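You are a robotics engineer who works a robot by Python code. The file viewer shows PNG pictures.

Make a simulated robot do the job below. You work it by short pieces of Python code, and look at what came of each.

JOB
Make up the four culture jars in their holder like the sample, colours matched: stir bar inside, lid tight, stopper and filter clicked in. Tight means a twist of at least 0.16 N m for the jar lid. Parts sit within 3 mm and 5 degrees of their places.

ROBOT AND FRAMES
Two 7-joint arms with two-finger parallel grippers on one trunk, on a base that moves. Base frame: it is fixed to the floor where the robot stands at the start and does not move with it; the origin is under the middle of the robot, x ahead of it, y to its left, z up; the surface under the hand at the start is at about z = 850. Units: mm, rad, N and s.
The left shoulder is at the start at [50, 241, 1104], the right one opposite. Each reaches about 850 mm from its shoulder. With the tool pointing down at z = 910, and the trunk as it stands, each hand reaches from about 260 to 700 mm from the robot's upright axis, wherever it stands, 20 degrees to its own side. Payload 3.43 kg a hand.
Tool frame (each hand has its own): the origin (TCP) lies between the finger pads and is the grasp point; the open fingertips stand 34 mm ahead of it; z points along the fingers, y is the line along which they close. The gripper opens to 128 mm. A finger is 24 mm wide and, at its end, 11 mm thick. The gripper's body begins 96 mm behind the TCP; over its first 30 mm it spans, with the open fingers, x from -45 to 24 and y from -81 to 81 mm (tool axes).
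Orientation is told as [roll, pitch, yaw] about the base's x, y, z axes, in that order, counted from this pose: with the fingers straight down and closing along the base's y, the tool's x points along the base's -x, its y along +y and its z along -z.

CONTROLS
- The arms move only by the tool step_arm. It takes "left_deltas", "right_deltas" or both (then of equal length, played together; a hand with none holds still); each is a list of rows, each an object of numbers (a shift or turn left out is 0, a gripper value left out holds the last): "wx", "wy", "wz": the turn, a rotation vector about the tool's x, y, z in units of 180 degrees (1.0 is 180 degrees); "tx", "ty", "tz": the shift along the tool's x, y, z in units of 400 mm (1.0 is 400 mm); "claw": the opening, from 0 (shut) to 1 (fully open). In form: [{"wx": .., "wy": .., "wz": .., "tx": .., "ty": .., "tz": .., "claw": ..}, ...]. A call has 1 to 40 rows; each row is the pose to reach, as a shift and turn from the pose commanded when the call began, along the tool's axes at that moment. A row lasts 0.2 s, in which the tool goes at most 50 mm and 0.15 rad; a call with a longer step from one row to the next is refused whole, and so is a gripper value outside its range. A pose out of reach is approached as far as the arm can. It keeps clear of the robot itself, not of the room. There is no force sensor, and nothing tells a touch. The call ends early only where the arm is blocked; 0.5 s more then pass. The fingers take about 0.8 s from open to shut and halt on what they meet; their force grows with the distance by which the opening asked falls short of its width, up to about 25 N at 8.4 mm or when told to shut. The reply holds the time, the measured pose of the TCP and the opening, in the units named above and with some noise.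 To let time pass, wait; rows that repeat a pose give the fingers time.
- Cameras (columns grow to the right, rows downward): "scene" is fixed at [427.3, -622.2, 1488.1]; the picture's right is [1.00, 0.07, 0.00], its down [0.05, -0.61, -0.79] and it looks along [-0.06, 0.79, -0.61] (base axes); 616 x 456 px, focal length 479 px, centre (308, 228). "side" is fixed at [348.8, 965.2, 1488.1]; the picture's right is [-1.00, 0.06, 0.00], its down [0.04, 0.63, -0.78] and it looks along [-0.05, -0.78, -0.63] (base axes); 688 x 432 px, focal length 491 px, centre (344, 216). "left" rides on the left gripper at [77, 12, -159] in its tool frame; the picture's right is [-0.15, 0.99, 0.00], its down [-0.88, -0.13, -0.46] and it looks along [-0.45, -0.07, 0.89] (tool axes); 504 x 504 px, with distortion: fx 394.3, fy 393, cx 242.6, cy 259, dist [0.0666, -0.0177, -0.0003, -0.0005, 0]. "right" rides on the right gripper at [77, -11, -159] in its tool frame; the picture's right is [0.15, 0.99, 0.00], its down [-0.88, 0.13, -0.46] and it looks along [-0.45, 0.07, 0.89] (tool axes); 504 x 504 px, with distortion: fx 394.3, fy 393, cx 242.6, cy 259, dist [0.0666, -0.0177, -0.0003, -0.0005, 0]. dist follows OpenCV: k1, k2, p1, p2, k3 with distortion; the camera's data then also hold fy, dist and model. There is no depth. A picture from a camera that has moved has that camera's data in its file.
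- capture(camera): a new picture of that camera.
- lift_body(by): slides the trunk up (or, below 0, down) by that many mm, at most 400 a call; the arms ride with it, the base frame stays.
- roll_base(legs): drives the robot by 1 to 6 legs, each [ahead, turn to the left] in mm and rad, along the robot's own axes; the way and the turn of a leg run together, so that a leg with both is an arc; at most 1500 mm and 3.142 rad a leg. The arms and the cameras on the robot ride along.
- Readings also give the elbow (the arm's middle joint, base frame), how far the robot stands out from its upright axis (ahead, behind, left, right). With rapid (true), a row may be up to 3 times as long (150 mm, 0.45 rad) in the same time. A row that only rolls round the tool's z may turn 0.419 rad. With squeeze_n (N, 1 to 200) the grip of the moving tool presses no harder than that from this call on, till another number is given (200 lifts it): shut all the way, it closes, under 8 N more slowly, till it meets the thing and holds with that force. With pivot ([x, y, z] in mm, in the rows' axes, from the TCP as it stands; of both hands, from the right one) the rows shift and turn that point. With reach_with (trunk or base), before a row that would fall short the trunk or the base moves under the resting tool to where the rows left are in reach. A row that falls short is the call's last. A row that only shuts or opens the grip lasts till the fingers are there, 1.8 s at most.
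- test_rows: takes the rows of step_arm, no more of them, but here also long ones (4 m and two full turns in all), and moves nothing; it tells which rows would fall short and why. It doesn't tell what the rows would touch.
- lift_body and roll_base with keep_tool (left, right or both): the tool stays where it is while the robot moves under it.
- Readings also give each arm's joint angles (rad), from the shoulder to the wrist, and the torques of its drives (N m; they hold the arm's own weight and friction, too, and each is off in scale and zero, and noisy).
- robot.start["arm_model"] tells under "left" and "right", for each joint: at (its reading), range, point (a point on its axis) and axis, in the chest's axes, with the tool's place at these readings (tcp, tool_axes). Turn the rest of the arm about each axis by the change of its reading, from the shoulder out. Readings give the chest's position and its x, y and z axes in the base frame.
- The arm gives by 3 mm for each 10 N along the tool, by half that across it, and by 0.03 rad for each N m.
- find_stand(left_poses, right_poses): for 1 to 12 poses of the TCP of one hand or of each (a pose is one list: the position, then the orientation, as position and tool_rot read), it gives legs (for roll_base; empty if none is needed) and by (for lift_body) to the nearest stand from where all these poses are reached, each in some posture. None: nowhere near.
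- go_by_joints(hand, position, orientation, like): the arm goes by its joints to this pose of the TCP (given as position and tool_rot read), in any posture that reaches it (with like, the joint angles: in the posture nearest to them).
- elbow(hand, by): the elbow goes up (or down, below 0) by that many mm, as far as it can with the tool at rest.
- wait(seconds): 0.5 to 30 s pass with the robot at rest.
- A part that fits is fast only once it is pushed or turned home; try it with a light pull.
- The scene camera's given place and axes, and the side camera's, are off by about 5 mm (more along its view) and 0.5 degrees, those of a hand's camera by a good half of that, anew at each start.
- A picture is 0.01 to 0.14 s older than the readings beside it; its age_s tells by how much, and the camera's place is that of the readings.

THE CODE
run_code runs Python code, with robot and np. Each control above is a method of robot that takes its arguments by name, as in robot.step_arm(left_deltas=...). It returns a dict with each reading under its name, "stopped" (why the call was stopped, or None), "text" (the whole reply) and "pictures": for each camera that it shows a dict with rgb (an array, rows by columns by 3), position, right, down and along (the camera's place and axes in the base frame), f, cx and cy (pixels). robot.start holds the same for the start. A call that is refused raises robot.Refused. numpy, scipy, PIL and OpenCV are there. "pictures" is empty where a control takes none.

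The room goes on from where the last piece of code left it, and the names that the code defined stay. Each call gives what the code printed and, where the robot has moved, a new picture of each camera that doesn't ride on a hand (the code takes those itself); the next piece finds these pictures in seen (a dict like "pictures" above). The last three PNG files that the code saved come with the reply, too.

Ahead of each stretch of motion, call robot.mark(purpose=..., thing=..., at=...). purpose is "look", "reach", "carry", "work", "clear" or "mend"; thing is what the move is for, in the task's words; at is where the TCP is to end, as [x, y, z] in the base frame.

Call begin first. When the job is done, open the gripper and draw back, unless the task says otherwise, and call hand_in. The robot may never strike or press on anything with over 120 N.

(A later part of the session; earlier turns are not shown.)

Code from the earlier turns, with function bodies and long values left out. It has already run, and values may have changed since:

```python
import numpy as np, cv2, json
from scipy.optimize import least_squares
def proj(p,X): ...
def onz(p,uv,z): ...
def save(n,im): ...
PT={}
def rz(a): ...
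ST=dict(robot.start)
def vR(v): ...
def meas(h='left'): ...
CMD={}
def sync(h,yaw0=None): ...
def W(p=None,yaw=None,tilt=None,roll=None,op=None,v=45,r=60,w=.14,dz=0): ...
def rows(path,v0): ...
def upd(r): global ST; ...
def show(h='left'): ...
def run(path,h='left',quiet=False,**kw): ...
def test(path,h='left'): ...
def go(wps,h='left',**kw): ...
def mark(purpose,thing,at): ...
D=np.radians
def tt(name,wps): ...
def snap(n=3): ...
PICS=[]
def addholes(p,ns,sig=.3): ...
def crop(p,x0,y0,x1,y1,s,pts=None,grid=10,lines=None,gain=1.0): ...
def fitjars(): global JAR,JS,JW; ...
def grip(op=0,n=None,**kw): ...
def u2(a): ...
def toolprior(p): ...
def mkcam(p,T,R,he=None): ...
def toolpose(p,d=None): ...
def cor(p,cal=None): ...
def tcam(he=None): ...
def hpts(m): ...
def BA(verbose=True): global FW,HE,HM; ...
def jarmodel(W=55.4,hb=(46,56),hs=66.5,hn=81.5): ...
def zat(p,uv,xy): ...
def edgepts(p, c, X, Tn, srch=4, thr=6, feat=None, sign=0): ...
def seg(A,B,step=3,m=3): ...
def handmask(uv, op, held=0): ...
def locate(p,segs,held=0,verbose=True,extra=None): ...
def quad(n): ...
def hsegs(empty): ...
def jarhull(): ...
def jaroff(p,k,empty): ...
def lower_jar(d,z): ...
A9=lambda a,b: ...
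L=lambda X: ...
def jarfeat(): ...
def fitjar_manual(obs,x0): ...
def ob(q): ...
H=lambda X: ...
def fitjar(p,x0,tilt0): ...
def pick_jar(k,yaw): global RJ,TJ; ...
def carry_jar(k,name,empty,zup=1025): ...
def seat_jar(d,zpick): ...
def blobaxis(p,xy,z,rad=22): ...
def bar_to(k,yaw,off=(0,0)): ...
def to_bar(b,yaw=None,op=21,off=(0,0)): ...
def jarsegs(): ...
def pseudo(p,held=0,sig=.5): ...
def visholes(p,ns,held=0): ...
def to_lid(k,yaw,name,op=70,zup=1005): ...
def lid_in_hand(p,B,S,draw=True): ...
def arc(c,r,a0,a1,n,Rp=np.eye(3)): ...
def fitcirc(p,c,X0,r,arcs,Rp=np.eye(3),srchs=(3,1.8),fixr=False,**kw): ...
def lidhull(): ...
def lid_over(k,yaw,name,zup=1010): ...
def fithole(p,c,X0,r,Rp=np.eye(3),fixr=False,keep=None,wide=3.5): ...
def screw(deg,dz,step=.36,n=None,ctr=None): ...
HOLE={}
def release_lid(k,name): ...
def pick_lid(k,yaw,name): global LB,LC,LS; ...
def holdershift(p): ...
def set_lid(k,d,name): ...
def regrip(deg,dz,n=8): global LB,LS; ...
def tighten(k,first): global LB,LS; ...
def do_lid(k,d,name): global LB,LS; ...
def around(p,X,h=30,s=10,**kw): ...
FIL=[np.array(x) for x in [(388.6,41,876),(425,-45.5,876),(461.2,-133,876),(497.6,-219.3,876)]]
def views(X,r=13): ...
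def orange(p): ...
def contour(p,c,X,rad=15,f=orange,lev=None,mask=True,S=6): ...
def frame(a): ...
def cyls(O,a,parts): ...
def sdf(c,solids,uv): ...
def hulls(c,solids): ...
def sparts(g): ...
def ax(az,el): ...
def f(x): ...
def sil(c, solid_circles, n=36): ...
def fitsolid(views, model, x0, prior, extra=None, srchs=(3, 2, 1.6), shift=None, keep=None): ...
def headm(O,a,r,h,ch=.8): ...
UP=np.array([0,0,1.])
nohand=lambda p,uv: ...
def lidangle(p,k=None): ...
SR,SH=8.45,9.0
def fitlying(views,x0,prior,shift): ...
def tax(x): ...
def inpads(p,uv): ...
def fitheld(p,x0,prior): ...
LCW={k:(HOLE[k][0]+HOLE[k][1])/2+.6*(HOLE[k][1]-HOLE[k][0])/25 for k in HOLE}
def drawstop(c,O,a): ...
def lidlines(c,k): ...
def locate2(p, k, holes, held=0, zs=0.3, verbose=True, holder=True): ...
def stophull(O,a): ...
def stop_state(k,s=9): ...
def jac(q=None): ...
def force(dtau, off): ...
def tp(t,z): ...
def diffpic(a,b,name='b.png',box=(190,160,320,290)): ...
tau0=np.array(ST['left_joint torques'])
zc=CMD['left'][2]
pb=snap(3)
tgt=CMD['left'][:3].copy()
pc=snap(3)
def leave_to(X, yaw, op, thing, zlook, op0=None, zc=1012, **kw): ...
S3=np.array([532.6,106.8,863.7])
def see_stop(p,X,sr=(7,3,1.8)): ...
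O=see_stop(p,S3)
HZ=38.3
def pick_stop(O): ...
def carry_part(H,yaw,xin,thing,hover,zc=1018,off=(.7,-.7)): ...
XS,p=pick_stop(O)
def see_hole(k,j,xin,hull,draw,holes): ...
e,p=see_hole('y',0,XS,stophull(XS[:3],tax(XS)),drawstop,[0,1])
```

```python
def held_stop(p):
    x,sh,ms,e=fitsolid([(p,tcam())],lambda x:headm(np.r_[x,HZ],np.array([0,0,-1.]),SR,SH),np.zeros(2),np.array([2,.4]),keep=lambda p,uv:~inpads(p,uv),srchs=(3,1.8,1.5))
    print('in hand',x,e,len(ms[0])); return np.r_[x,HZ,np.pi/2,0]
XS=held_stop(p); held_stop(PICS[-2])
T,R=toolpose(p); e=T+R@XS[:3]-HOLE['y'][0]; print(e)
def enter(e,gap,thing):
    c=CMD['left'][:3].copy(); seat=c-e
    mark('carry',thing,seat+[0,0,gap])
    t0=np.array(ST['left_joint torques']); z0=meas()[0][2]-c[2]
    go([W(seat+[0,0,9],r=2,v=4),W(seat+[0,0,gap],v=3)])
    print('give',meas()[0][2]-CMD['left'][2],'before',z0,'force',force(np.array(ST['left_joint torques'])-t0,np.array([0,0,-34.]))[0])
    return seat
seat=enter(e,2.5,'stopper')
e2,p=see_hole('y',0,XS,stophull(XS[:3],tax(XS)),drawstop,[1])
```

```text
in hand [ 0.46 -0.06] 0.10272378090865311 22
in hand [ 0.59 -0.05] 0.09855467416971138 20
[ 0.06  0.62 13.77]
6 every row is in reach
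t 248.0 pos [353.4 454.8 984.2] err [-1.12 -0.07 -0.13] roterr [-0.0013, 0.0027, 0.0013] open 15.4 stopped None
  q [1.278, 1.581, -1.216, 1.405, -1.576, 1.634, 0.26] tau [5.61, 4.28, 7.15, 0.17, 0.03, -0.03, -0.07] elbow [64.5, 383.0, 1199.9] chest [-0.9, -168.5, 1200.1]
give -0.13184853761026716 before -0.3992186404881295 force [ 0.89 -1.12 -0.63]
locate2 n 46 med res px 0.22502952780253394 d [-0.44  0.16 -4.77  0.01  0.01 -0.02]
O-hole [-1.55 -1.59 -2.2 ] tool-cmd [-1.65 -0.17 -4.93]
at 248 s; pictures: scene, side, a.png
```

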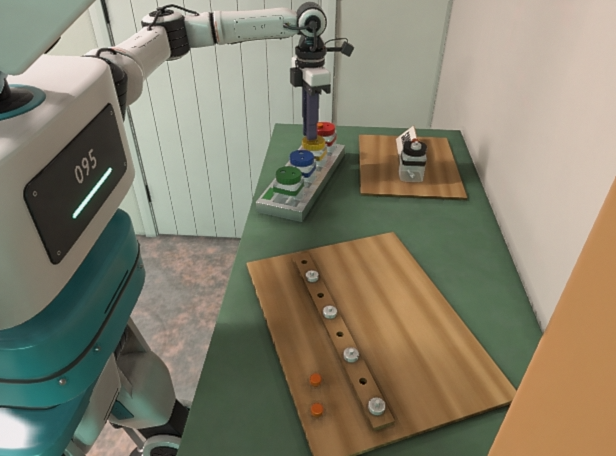

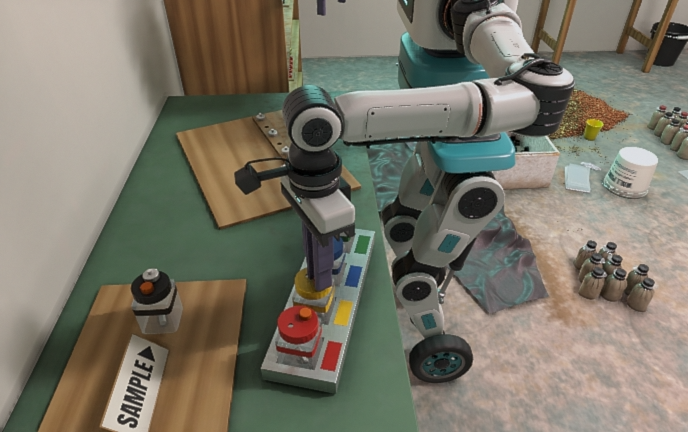

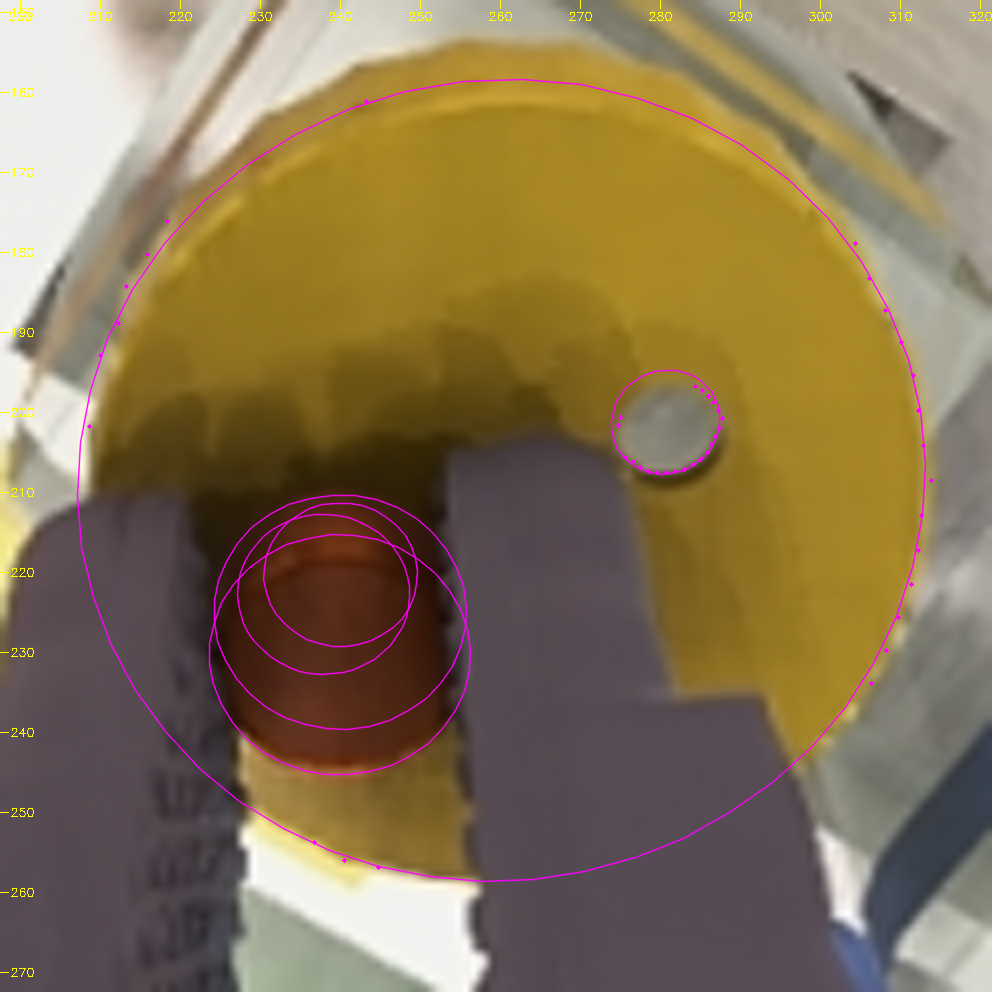

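```python
def press_pull(seat,thing,depth=6.5,box=(195,150,325,280)):
    t0=np.array(ST['left_joint torques'])
    mark('work',thing,seat)
    go([W(seat-[0,0,depth],v=2.6)],quiet=True)
    zs=meas()[0][2]
    print('press: give',zs-CMD['left'][2],'z-seat',zs-seat[2],'force',force(np.array(ST['left_joint torques'])-t0,np.array([0,0,-34.]))[0])
    pb=snap(3)
    zs=np.clip(zs,seat[2]-1.5,seat[2]+1.5)
    go([W([seat[0],seat[1],zs+2.5],v=3.2)],quiet=True)
    print('pull: z-seat',meas()[0][2]-zs,'force',force(np.array(ST['left_joint torques'])-t0,np.array([0,0,-34.]))[0])
    pc=snap(3); diffpic(pb,pc,box=box)
    return np.array([seat[0],seat[1],zs])
seat=press_pull(seat,'stopper')
```

```text
6 every row is in reach
press: give 6.76815146238971 z-seat 0.2681514623897101 force [-0.34  1.76 11.75]
5 every row is in reach
pull: z-seat 1.8999999999999773 force [-0.74  0.55 -1.55]
at 251 s; pictures: scene, side, b.png
```

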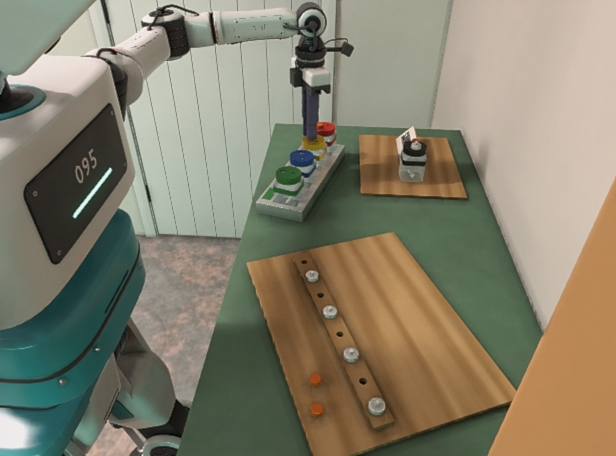

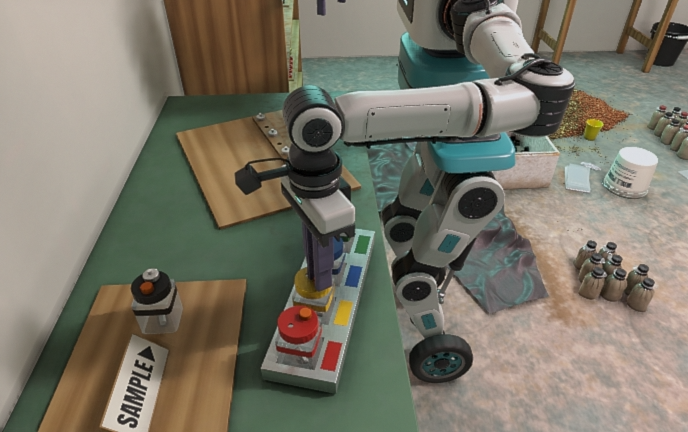

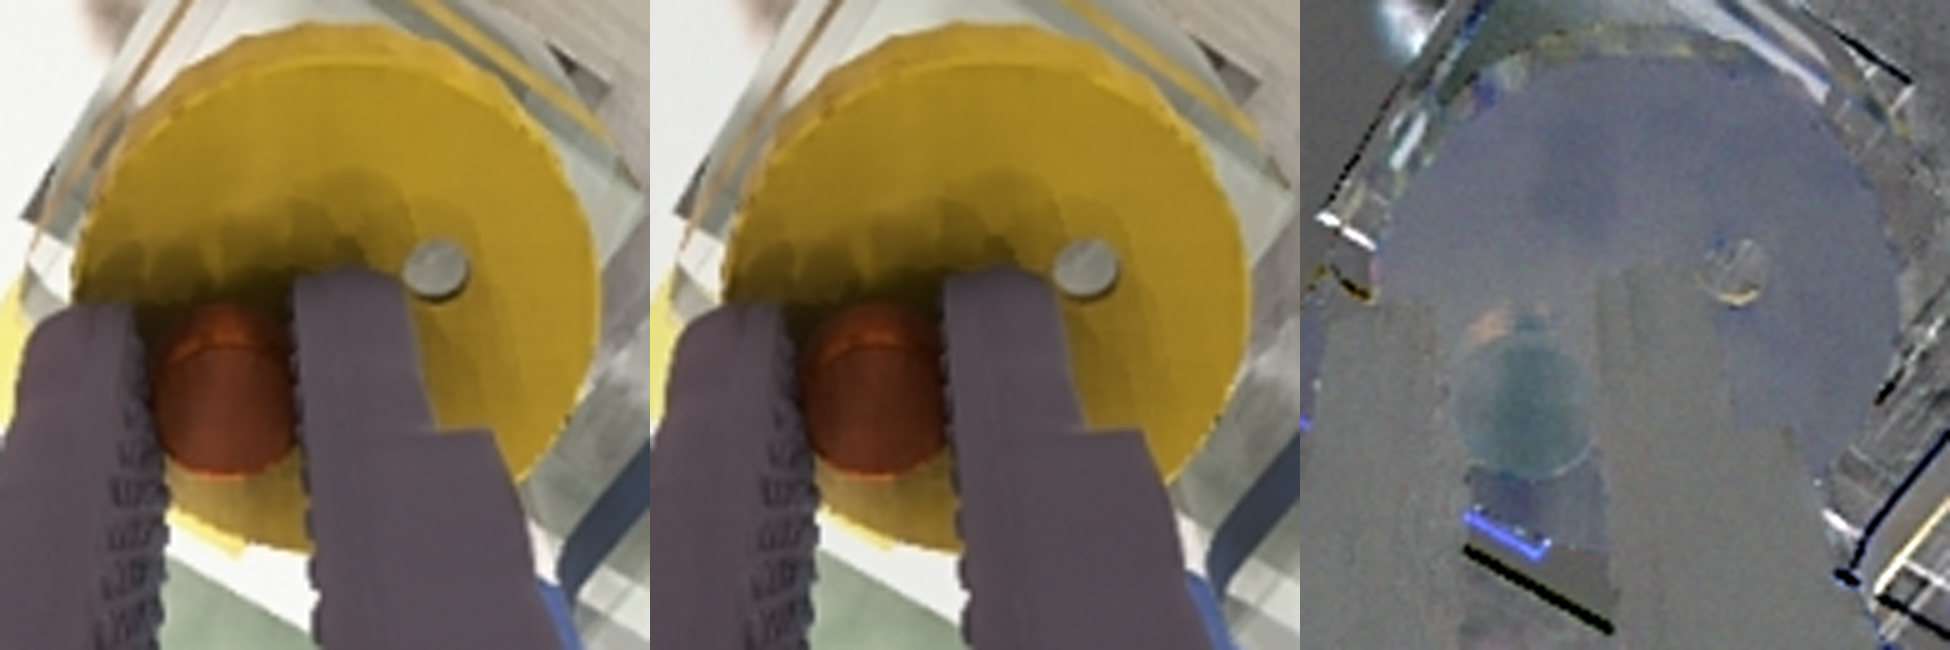

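```python
def let_go(seat,thing,op):
    mark('work',thing,seat); go([W(seat,v=3)],quiet=True)
    mark('clear',thing,seat); grip(op,quiet=True)
let_go(seat,'stopper',32)
S2=np.array([408.1,-179.2,863.7])
leave_to(S2,D(205),32,'stopper',925)
p=snap(4); save('b.png',p['rgb'])
O=see_stop(p,S2)
```

```text
2 every row is in reach
19 every row is in reach
t 256.0 pos [ 409.3 -179.4  925.7] err [ 1.2 -0.2  0.7] roterr [-0.0017, 0.0036, 0.0023] open 31.5 stopped None
  q [1.388, 0.199, -1.475, 1.662, -1.742, 1.642, 1.881] tau [13.03, -0.92, 7.25, 1.62, -0.1, 0.0, -0.08] elbow [351.1, 115.3, 1143.2] chest [-1.4, -167.8, 1196.6]
stopper [ 408.55 -180.16  863.7 ] res 0.1363521534304327 34 tool-cmd [ 0.57 -0.2   1.01]
at 256 s; pictures: scene, side, b.png, a.png
```

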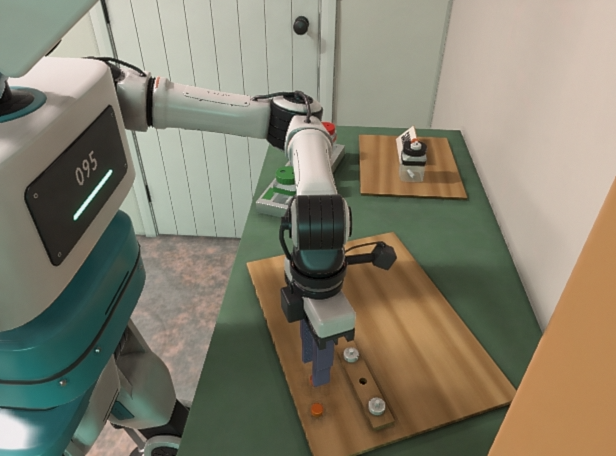

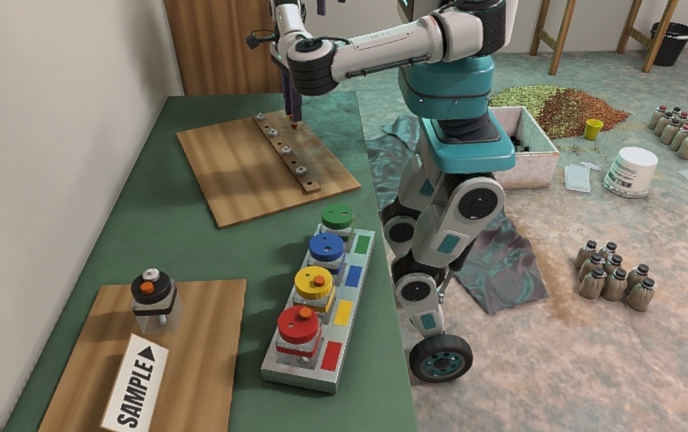

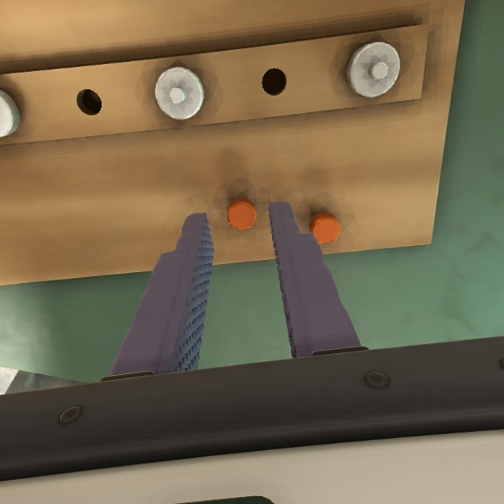

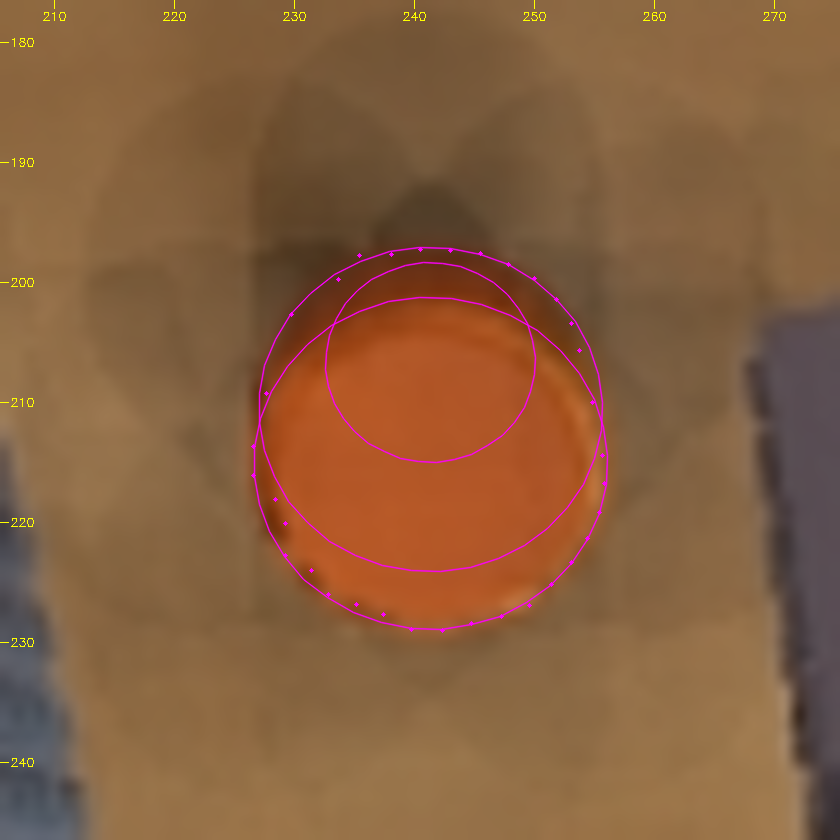

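```python
pS2=p
c=cor(p); s1=onz(c,(325,228),869); print(s1)
x,sh,ms,e_=fitsolid([(p,c)],lambda x:headm(np.r_[x,863.7],UP,SR,SH),np.array(s1).ravel()[:2],np.array([3,3.]),keep=lambda p,uv:uv[:,0]>317,srchs=(5,3,1.8)); S1=np.r_[x,863.7]; print(S1,e_)
def pick_stop(O):
    tgt=np.array([O[0],O[1],863.7+HZ]); mark('reach','stopper',tgt)
    go([W(tgt,op=24,v=10)],quiet=True)
    grip(0,n=25)
    p=snap(3); x=held_stop(p)
    assert 14<ST['left_opening']<17
    return x,p
XS,p=pick_stop(O)
carry_part(HOLE['b'][0],D(205),XS,'stopper',14,off=(.4,-1.0))
XS=held_stop(snap(4))
e,p=see_hole('b',0,XS,stophull(XS[:3],tax(XS)),drawstop,[0,1])
```

```text
[ 413.8  -230.01  869.  ]
[ 413.85 -229.43  863.7 ] 0.1030570738115123
5 every row is in reach
t 258.1 pos [ 407.7 -178.6  902.9] err [-0.27  1.35  0.9 ] roterr [-0.0035, 0.0028, 0.0023] open 15.5 stopped None
  q [1.353, 0.201, -1.504, 1.651, -1.78, 1.606, 1.874] tau [13.14, -1.15, 7.39, 1.24, 0.03, 0.14, -0.06] elbow [349.9, 114.9, 1133.3] chest [-1.4, -167.8, 1196.6]
in hand [0.22 0.08] 0.2589039323489145 21
18 every row is in reach
t 262.2 pos [339.3 379.7 995.8] err [-0.39 -0.39  0.2 ] roterr [-0.0017, 0.0036, 0.0023] open 15.5 stopped None
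  q [1.285, 1.658, -1.199, 1.731, -1.529, 1.653, 0.513] tau [5.31, 3.97, 7.18, 0.25, -0.02, -0.06, -0.13] elbow [36.8, 383.2, 1205.8] chest [-1.4, -167.8, 1196.6]
in hand [0.51 0.29] 0.39635400336489857 18
locate2 n 56 med res px 0.19003165626892787 d [ 0.06  0.5  -4.04  0.01 -0.    0.  ]
O-hole [ 0.14 -1.36 10.26] tool-cmd [-0.48 -0.19 -3.74]
at 262 s; pictures: scene, side, a.png
```

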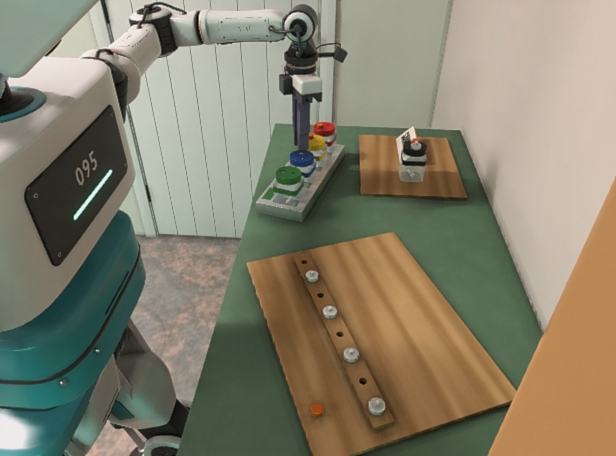

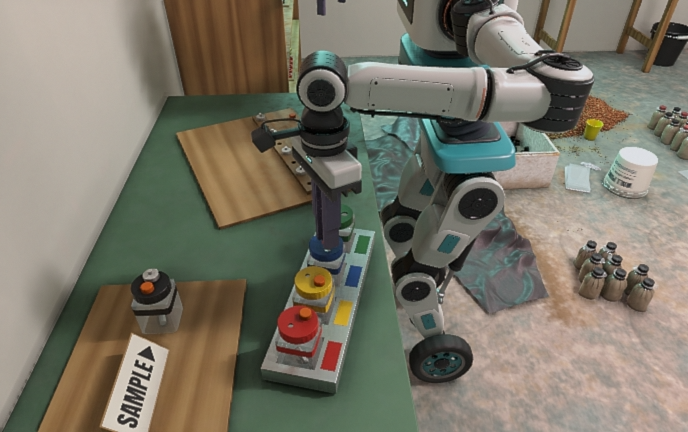

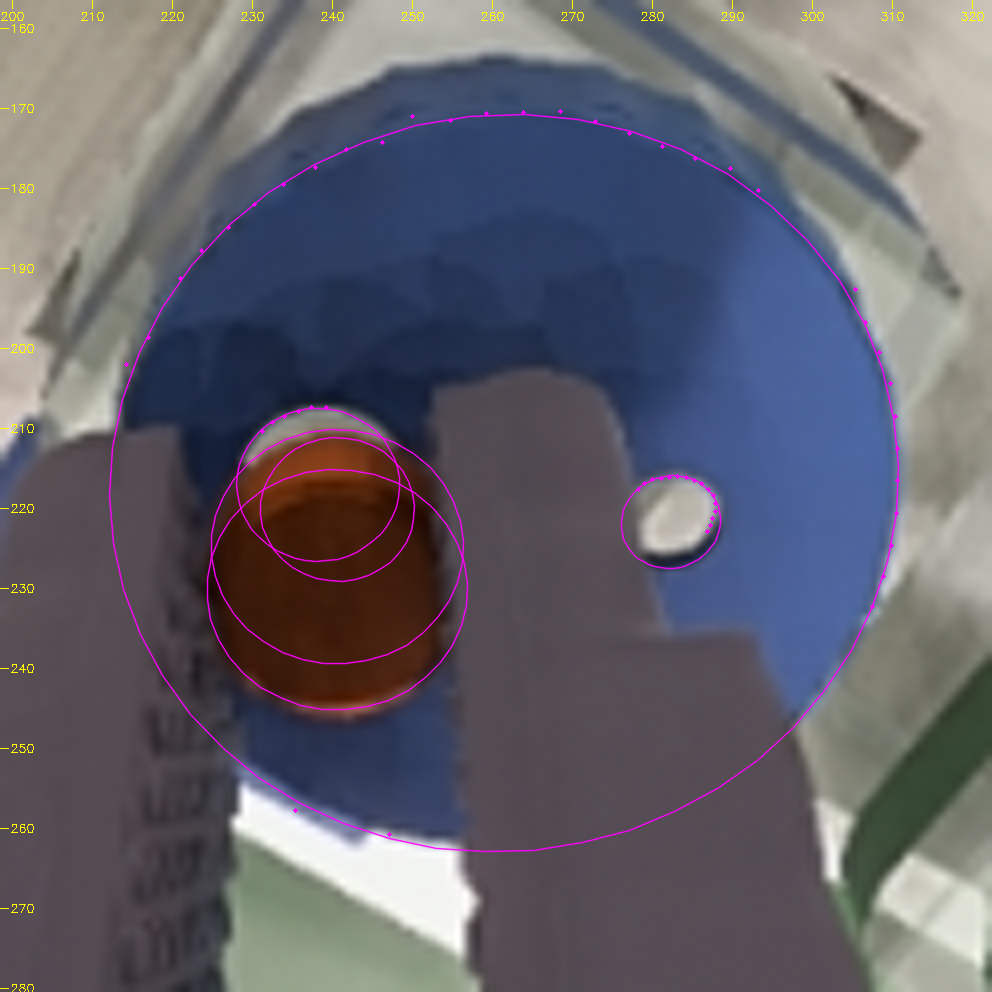

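```python
def locate3(p,k,holes,held):
    Xs=[arc(LCW[k],27.6,0,355,72)]+[arc(HOLE[k][j],(5.72,3.47)[j],0,350,36) for j in holes]
    X,Tn=[np.vstack(a) for a in zip(*Xs)]; w=np.r_[np.full(72,.7),np.full(len(X)-72,.3)]
    toolpose(p); dz=p['cmd'][2]-p['T0'][2]; d=np.r_[p['cmd'][:2]-p['T0'][:2]+[-.3,.8],dz,0,0,0]; p['d']=d
    hp_=cv2.convexHull(proj(tcam(),held).astype(np.float32))
    for srch in(4,2.5,1.6,1.5):
        c=cor(p); ok=~handmask(proj(c,X),p['open'],held); ok[72:]=~inpads(p,proj(c,X[72:]))
        ok[72:]&=np.array([cv2.pointPolygonTest(hp_,(float(a),float(b)),True)<-1.5 for a,b in proj(c,X[72:])],bool)
        for n_,j in enumerate(holes):   # only the holes' near edges
            s=slice(72+36*n_,108+36*n_); dd=(c['position']-HOLE[k][j])[:2]; ok[s]&=(X[s]-HOLE[k][j])[:,:2]@dd/np.linalg.norm(dd)>-.5
        Xo,To,wo=X[ok],Tn[ok],w[ok]; i,n,m=edgepts(p,c,Xo,To,srch)
        f=lambda y:((proj(mkcam(p,*toolpose(p,np.r_[y,dz,0,0,0])),Xo[i])-m)*n).sum(1)/wo[i]
        s=least_squares(f,p['d'][:2],loss='cauchy',f_scale=1.); p['d']=np.r_[s.x,dz,0,0,0]
    print('locate3 n',len(i),'res',np.median(abs(s.fun*wo[i]))); return m
def see_hole(k,j,xin,hull,draw,holes,p=None):
    p=snap(4) if p is None else p; m=locate3(p,k,holes,hull); T,R=toolpose(p); c=cor(p)
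    O=T+R@xin[:3]; e=O-HOLE[k][j]; print('O-hole',e,'tool-cmd',T-p['cmd'][:3])
    save('a.png',around(p,LCW[k],62,8,pts=m,lines=draw(c,O,R@tax(xin))+lidlines(c,k)))
    return e,p
XS=np.array([.2,.05,HZ,np.pi/2,0])
e,p=see_hole('b',0,XS,stophull(XS[:3],tax(XS)),drawstop,[0,1],p)
```

```text
locate3 n 54 res 0.4445358401370304
O-hole [ 0.86 -0.51 14.  ] tool-cmd [0.62 0.57 0.  ]
at 262 s; pictures: a.png
```

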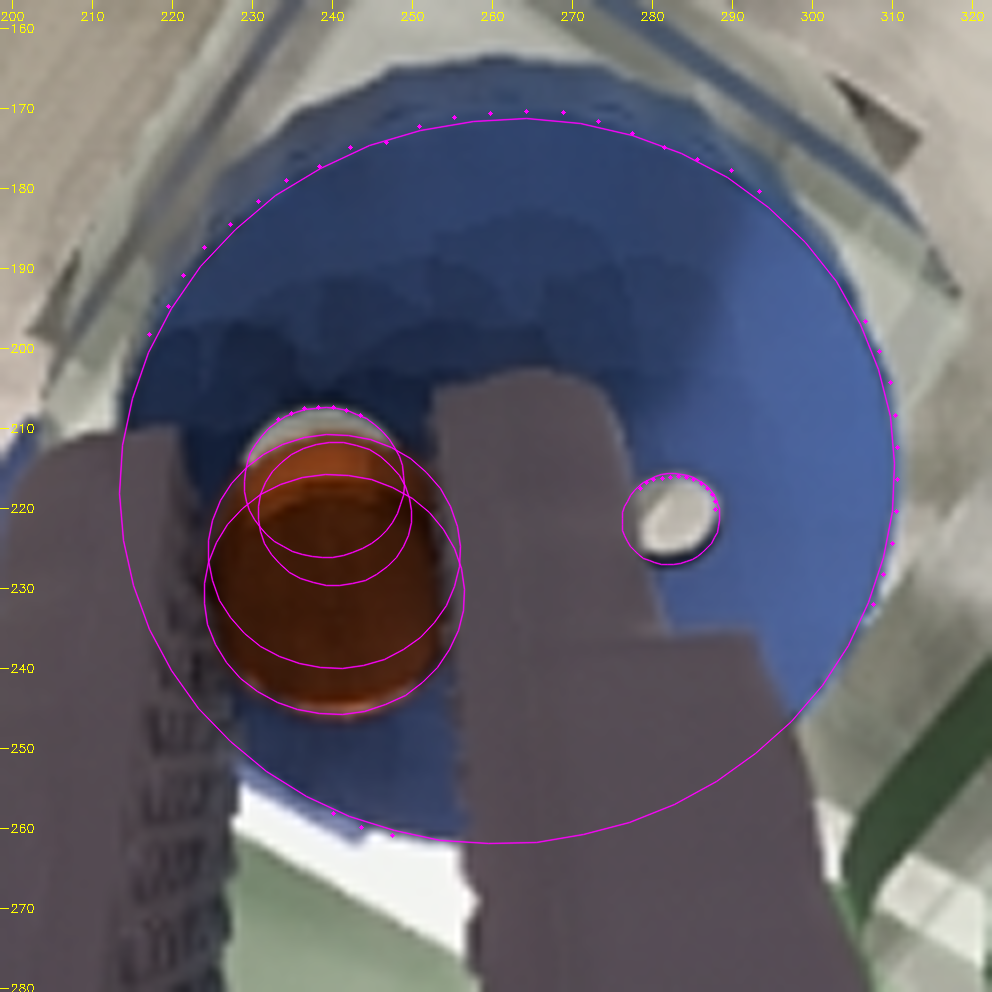

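```python
def enter(e,gap,thing,clear=9):
    c=CMD['left'][:3].copy(); seat=c-e
    mark('carry',thing,seat+[0,0,gap])
    t0=np.array(ST['left_joint torques']); z0=meas()[0][2]-c[2]
    go([W(seat+[0,0,clear],r=2,v=4),W(seat+[0,0,gap],v=3)],quiet=True)
    g=meas()[0][2]-CMD['left'][2]; F=force(np.array(ST['left_joint torques'])-t0,np.array([0,0,-34.]))[0]
    print('give',g,'before',z0,'force',F)
    return seat,(g<1.6 and F[2]<4)
seat,ok=enter(np.array([.7,-.75,14.]),2.5,'stopper')
if ok: seat=press_pull(seat,'stopper')
```

```text
6 every row is in reach
give -1.1999001224377253 before 0.200099877562252 force [0.36 0.32 0.6 ]
6 every row is in reach
press: give 7.800099877562275 z-seat 1.3000998775622747 force [-1.36 -1.1  12.65]
6 every row is in reach
pull: z-seat 2.6000000000000227 force [-0.51  0.15 -2.43]
at 267 s; pictures: scene, side, b.png
```

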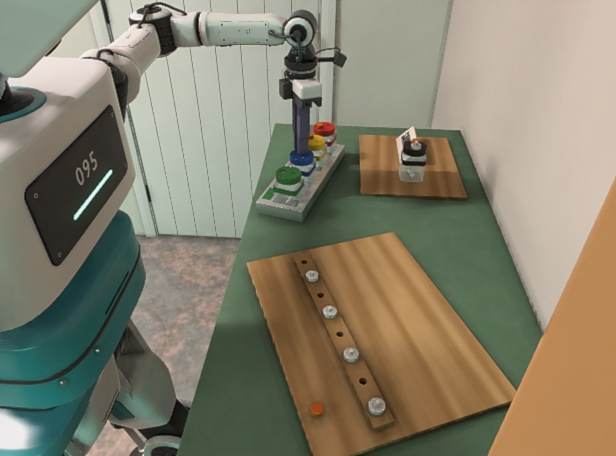

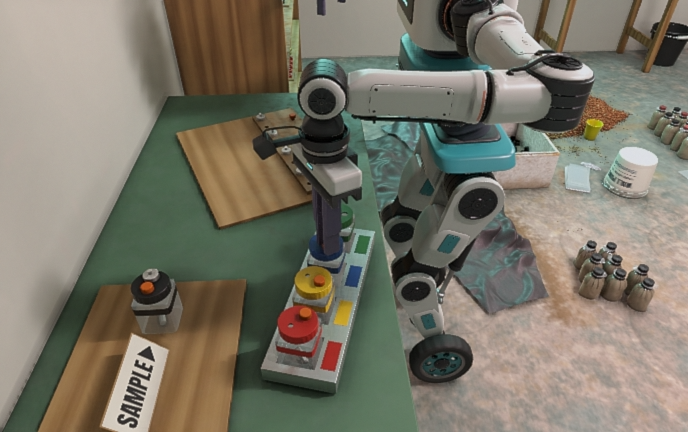

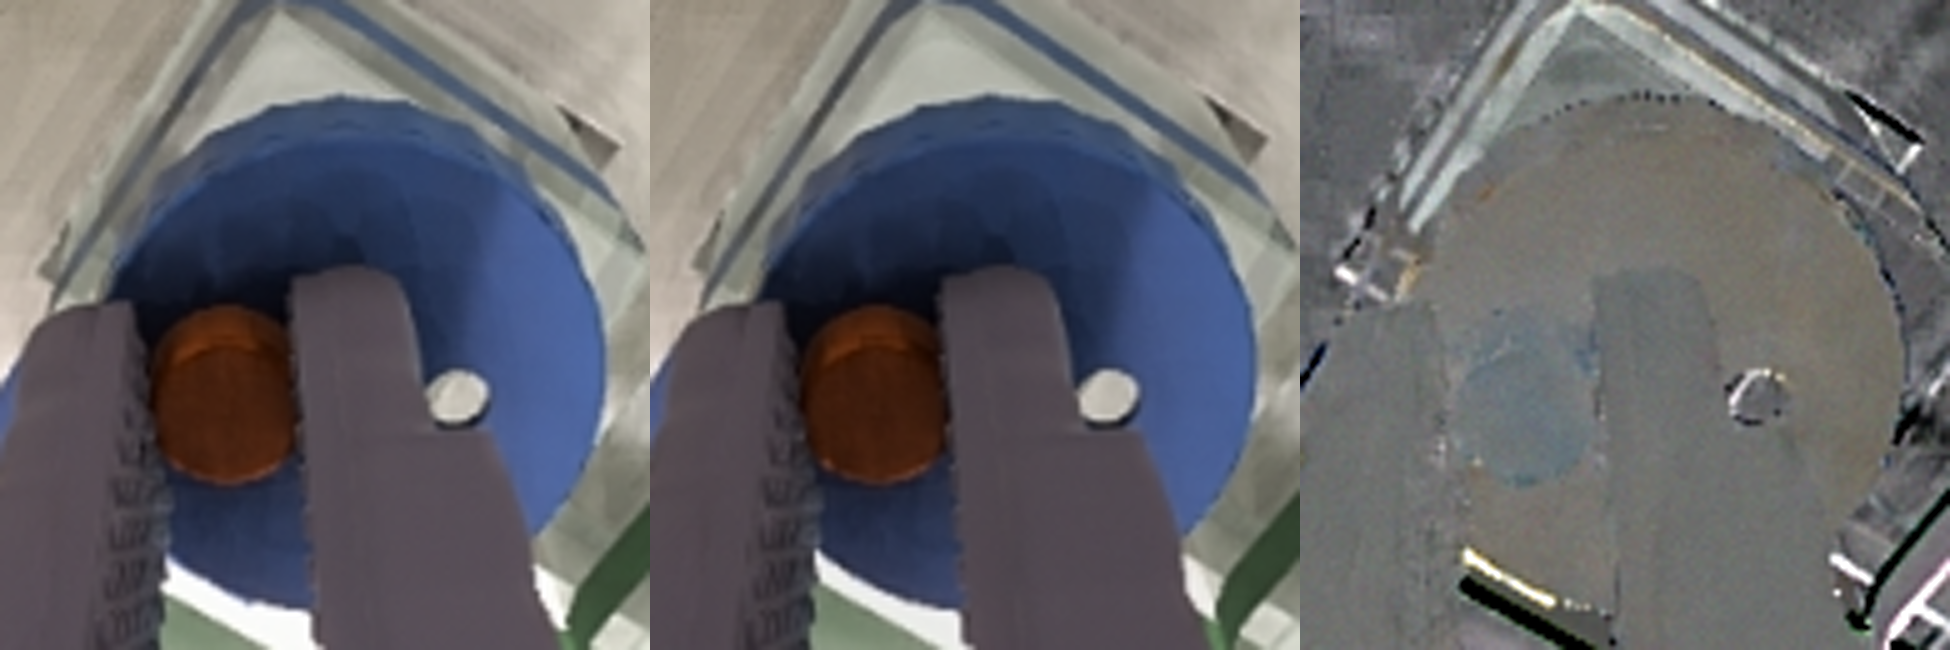

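```python
seat[2]=982.2
let_go(seat,'stopper',32)
leave_to(S1-[.3,0,0],D(205),32,'stopper',925)
p=snap(4); save('b.png',p['rgb']); pS1=p
O=see_stop(p,S1)
```

```text
3 every row is in reach
19 every row is in reach
t 272.3 pos [ 413.9 -230.3  925.5] err [ 0.35 -0.87  0.5 ] roterr [-0.0004, 0.0031, 0.0013] open 32.5 stopped None
  q [1.41, 0.038, -1.492, 1.492, -1.735, 1.627, 1.876] tau [14.25, -1.44, 7.59, 1.5, -0.05, 0.09, 0.02] elbow [353.6, 66.9, 1147.1] chest [-1.4, -168.3, 1196.5]
stopper [ 413.91 -230.74  863.7 ] res 0.15175844791852075 30 tool-cmd [ 0.68 -1.19  0.61]
at 272 s; pictures: scene, side, b.png, a.png
```

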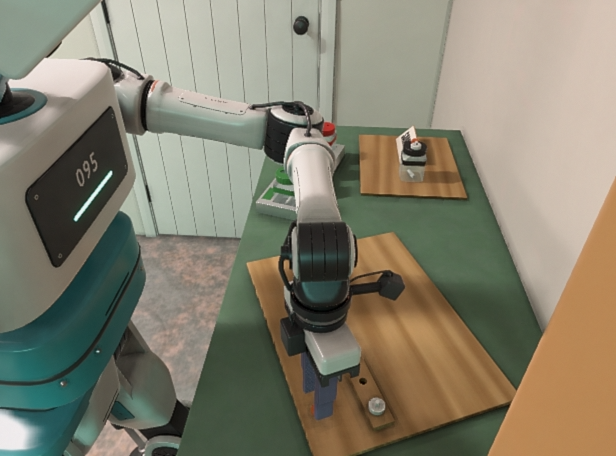

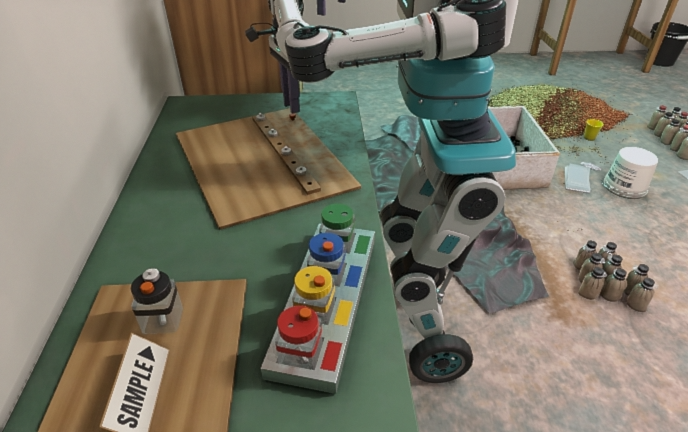

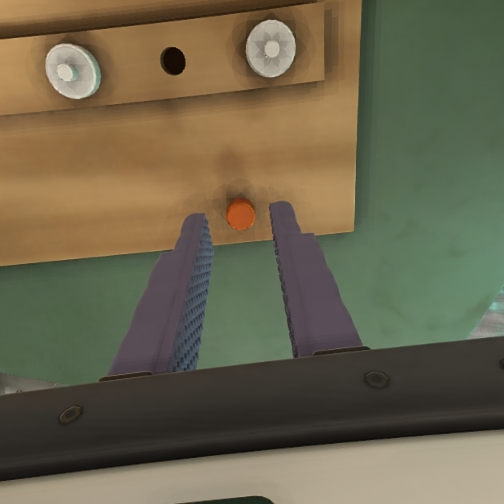

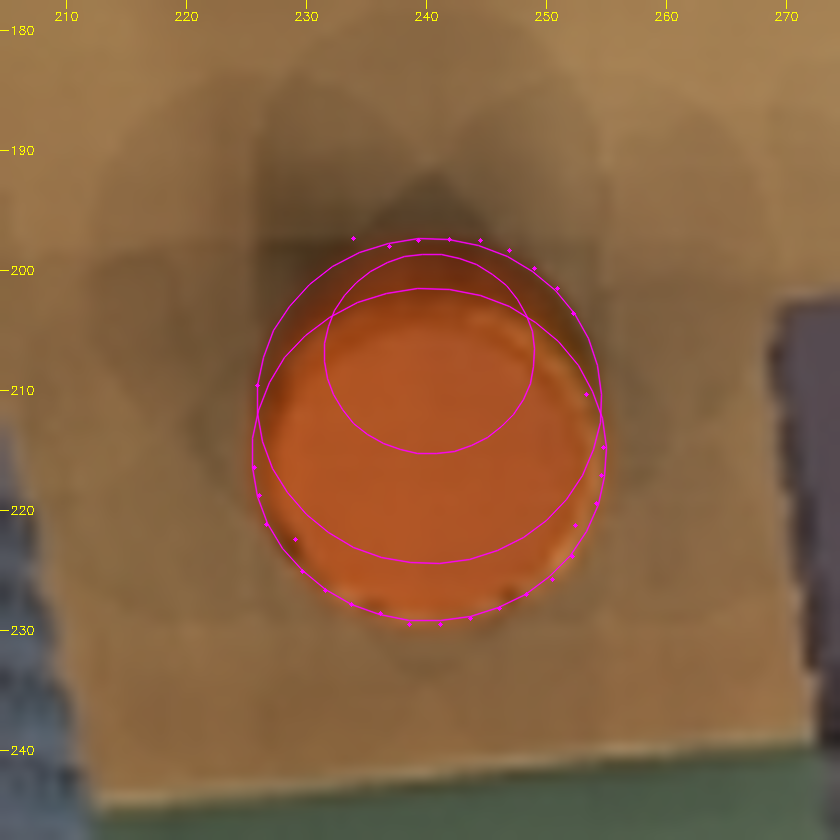

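```python
XS,p=pick_stop(O)
carry_part(HOLE['g'][0],D(205),XS,'stopper',14,off=(.2,-.7))
X2=held_stop(snap(4))
e,p=see_hole('g',0,XS,stophull(XS[:3],tax(XS)),drawstop,[0,1])
```

```text
5 every row is in reach
t 274.5 pos [ 412.6 -229.   902.4] err [-0.63  0.56  0.4 ] roterr [0.0023, 0.0022, 0.0013] open 15.6 stopped None
  q [1.377, 0.037, -1.522, 1.478, -1.766, 1.592, 1.869] tau [13.38, -0.66, 7.27, 1.75, -0.13, -0.03, -0.02] elbow [356.0, 64.5, 1134.7] chest [-1.4, -168.4, 1196.5]
in hand [0.28 0.1 ] 0.2888120403844222 21
17 every row is in reach
t 278.3 pos [306.3 292.  996.3] err [-0.43  0.24  0.7 ] roterr [-0.0004, 0.0031, 0.0013] open 15.6 stopped None
  q [1.307, 1.724, -1.21, 2.087, -1.484, 1.641, 0.806] tau [3.72, 2.25, 7.03, 0.22, -0.12, -0.05, -0.04] elbow [18.6, 382.4, 1210.4] chest [-1.5, -168.3, 1196.5]
in hand [ 0.12 -0.18] 0.10485667278419228 20
locate3 n 67 res 0.3987446977105649
O-hole [-0.03  0.31 14.  ] tool-cmd [-0.09  1.07  0.  ]
at 278 s; pictures: scene, side, a.png
```

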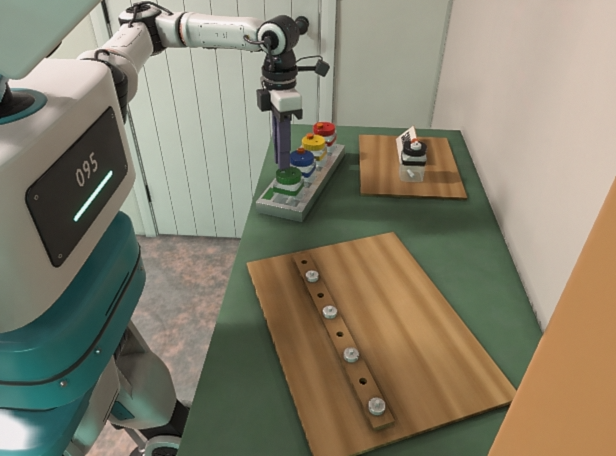

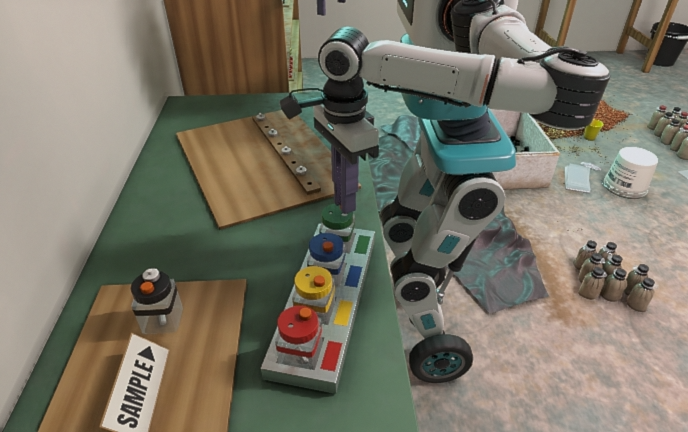

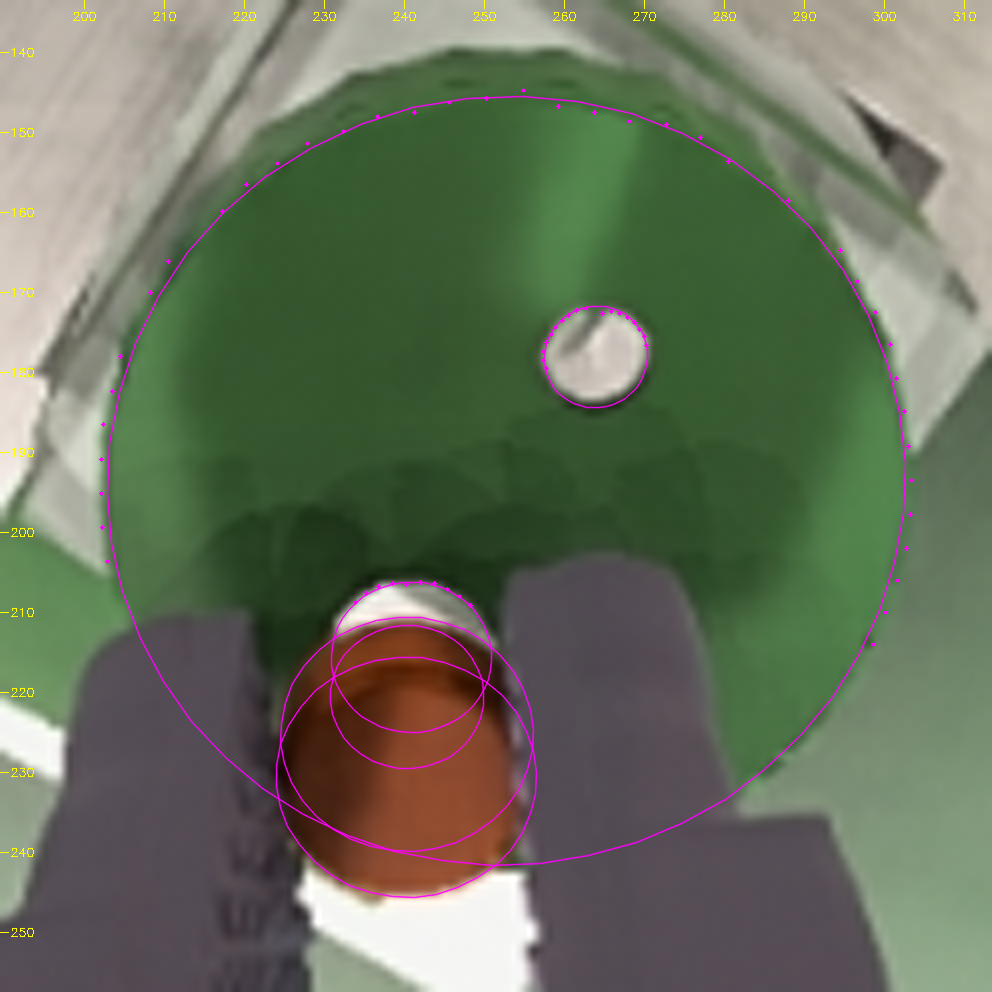

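```python
seat,ok=enter(np.array([-.1,.35,14.]),2.5,'stopper')
if ok: seat=press_pull(seat,'stopper',box=(190,140,320,270))
save('c.png',np.hstack([around(pS2,np.r_[FIL[2][:2],875],45,8),around(pS1,np.r_[FIL[3][:2],875],45,8)]))
print(FIL, {k:v for k,v in PT.items() if k[0] in 'hf'})
```

```text
6 every row is in reach
give 0.6001148299337729 before 0.7001148299336819 force [ 0.58 -1.02  0.12]
6 every row is in reach
press: give 8.200114829933682 z-seat 1.700114829933682 force [-0.68  0.98 14.65]
6 every row is in reach
pull: z-seat 2.9001148299337274 force [-0.61  1.28 -2.19]
[array([388.6,  41. , 876. ]), array([425. , -45.5, 876. ]), array([ 461.2, -133. ,  876. ]), array([ 497.6, -219.3,  876. ])] {'h1': array([370.41,  84.34, 866.93]), 'h2': array([406.59,  -2.5 , 866.92]), 'h3': array([442.8 , -89.31, 866.93]), 'h4': array([ 479.3 , -176.06,  866.94])}
at 283 s; pictures: scene, side, b.png, c.png
```

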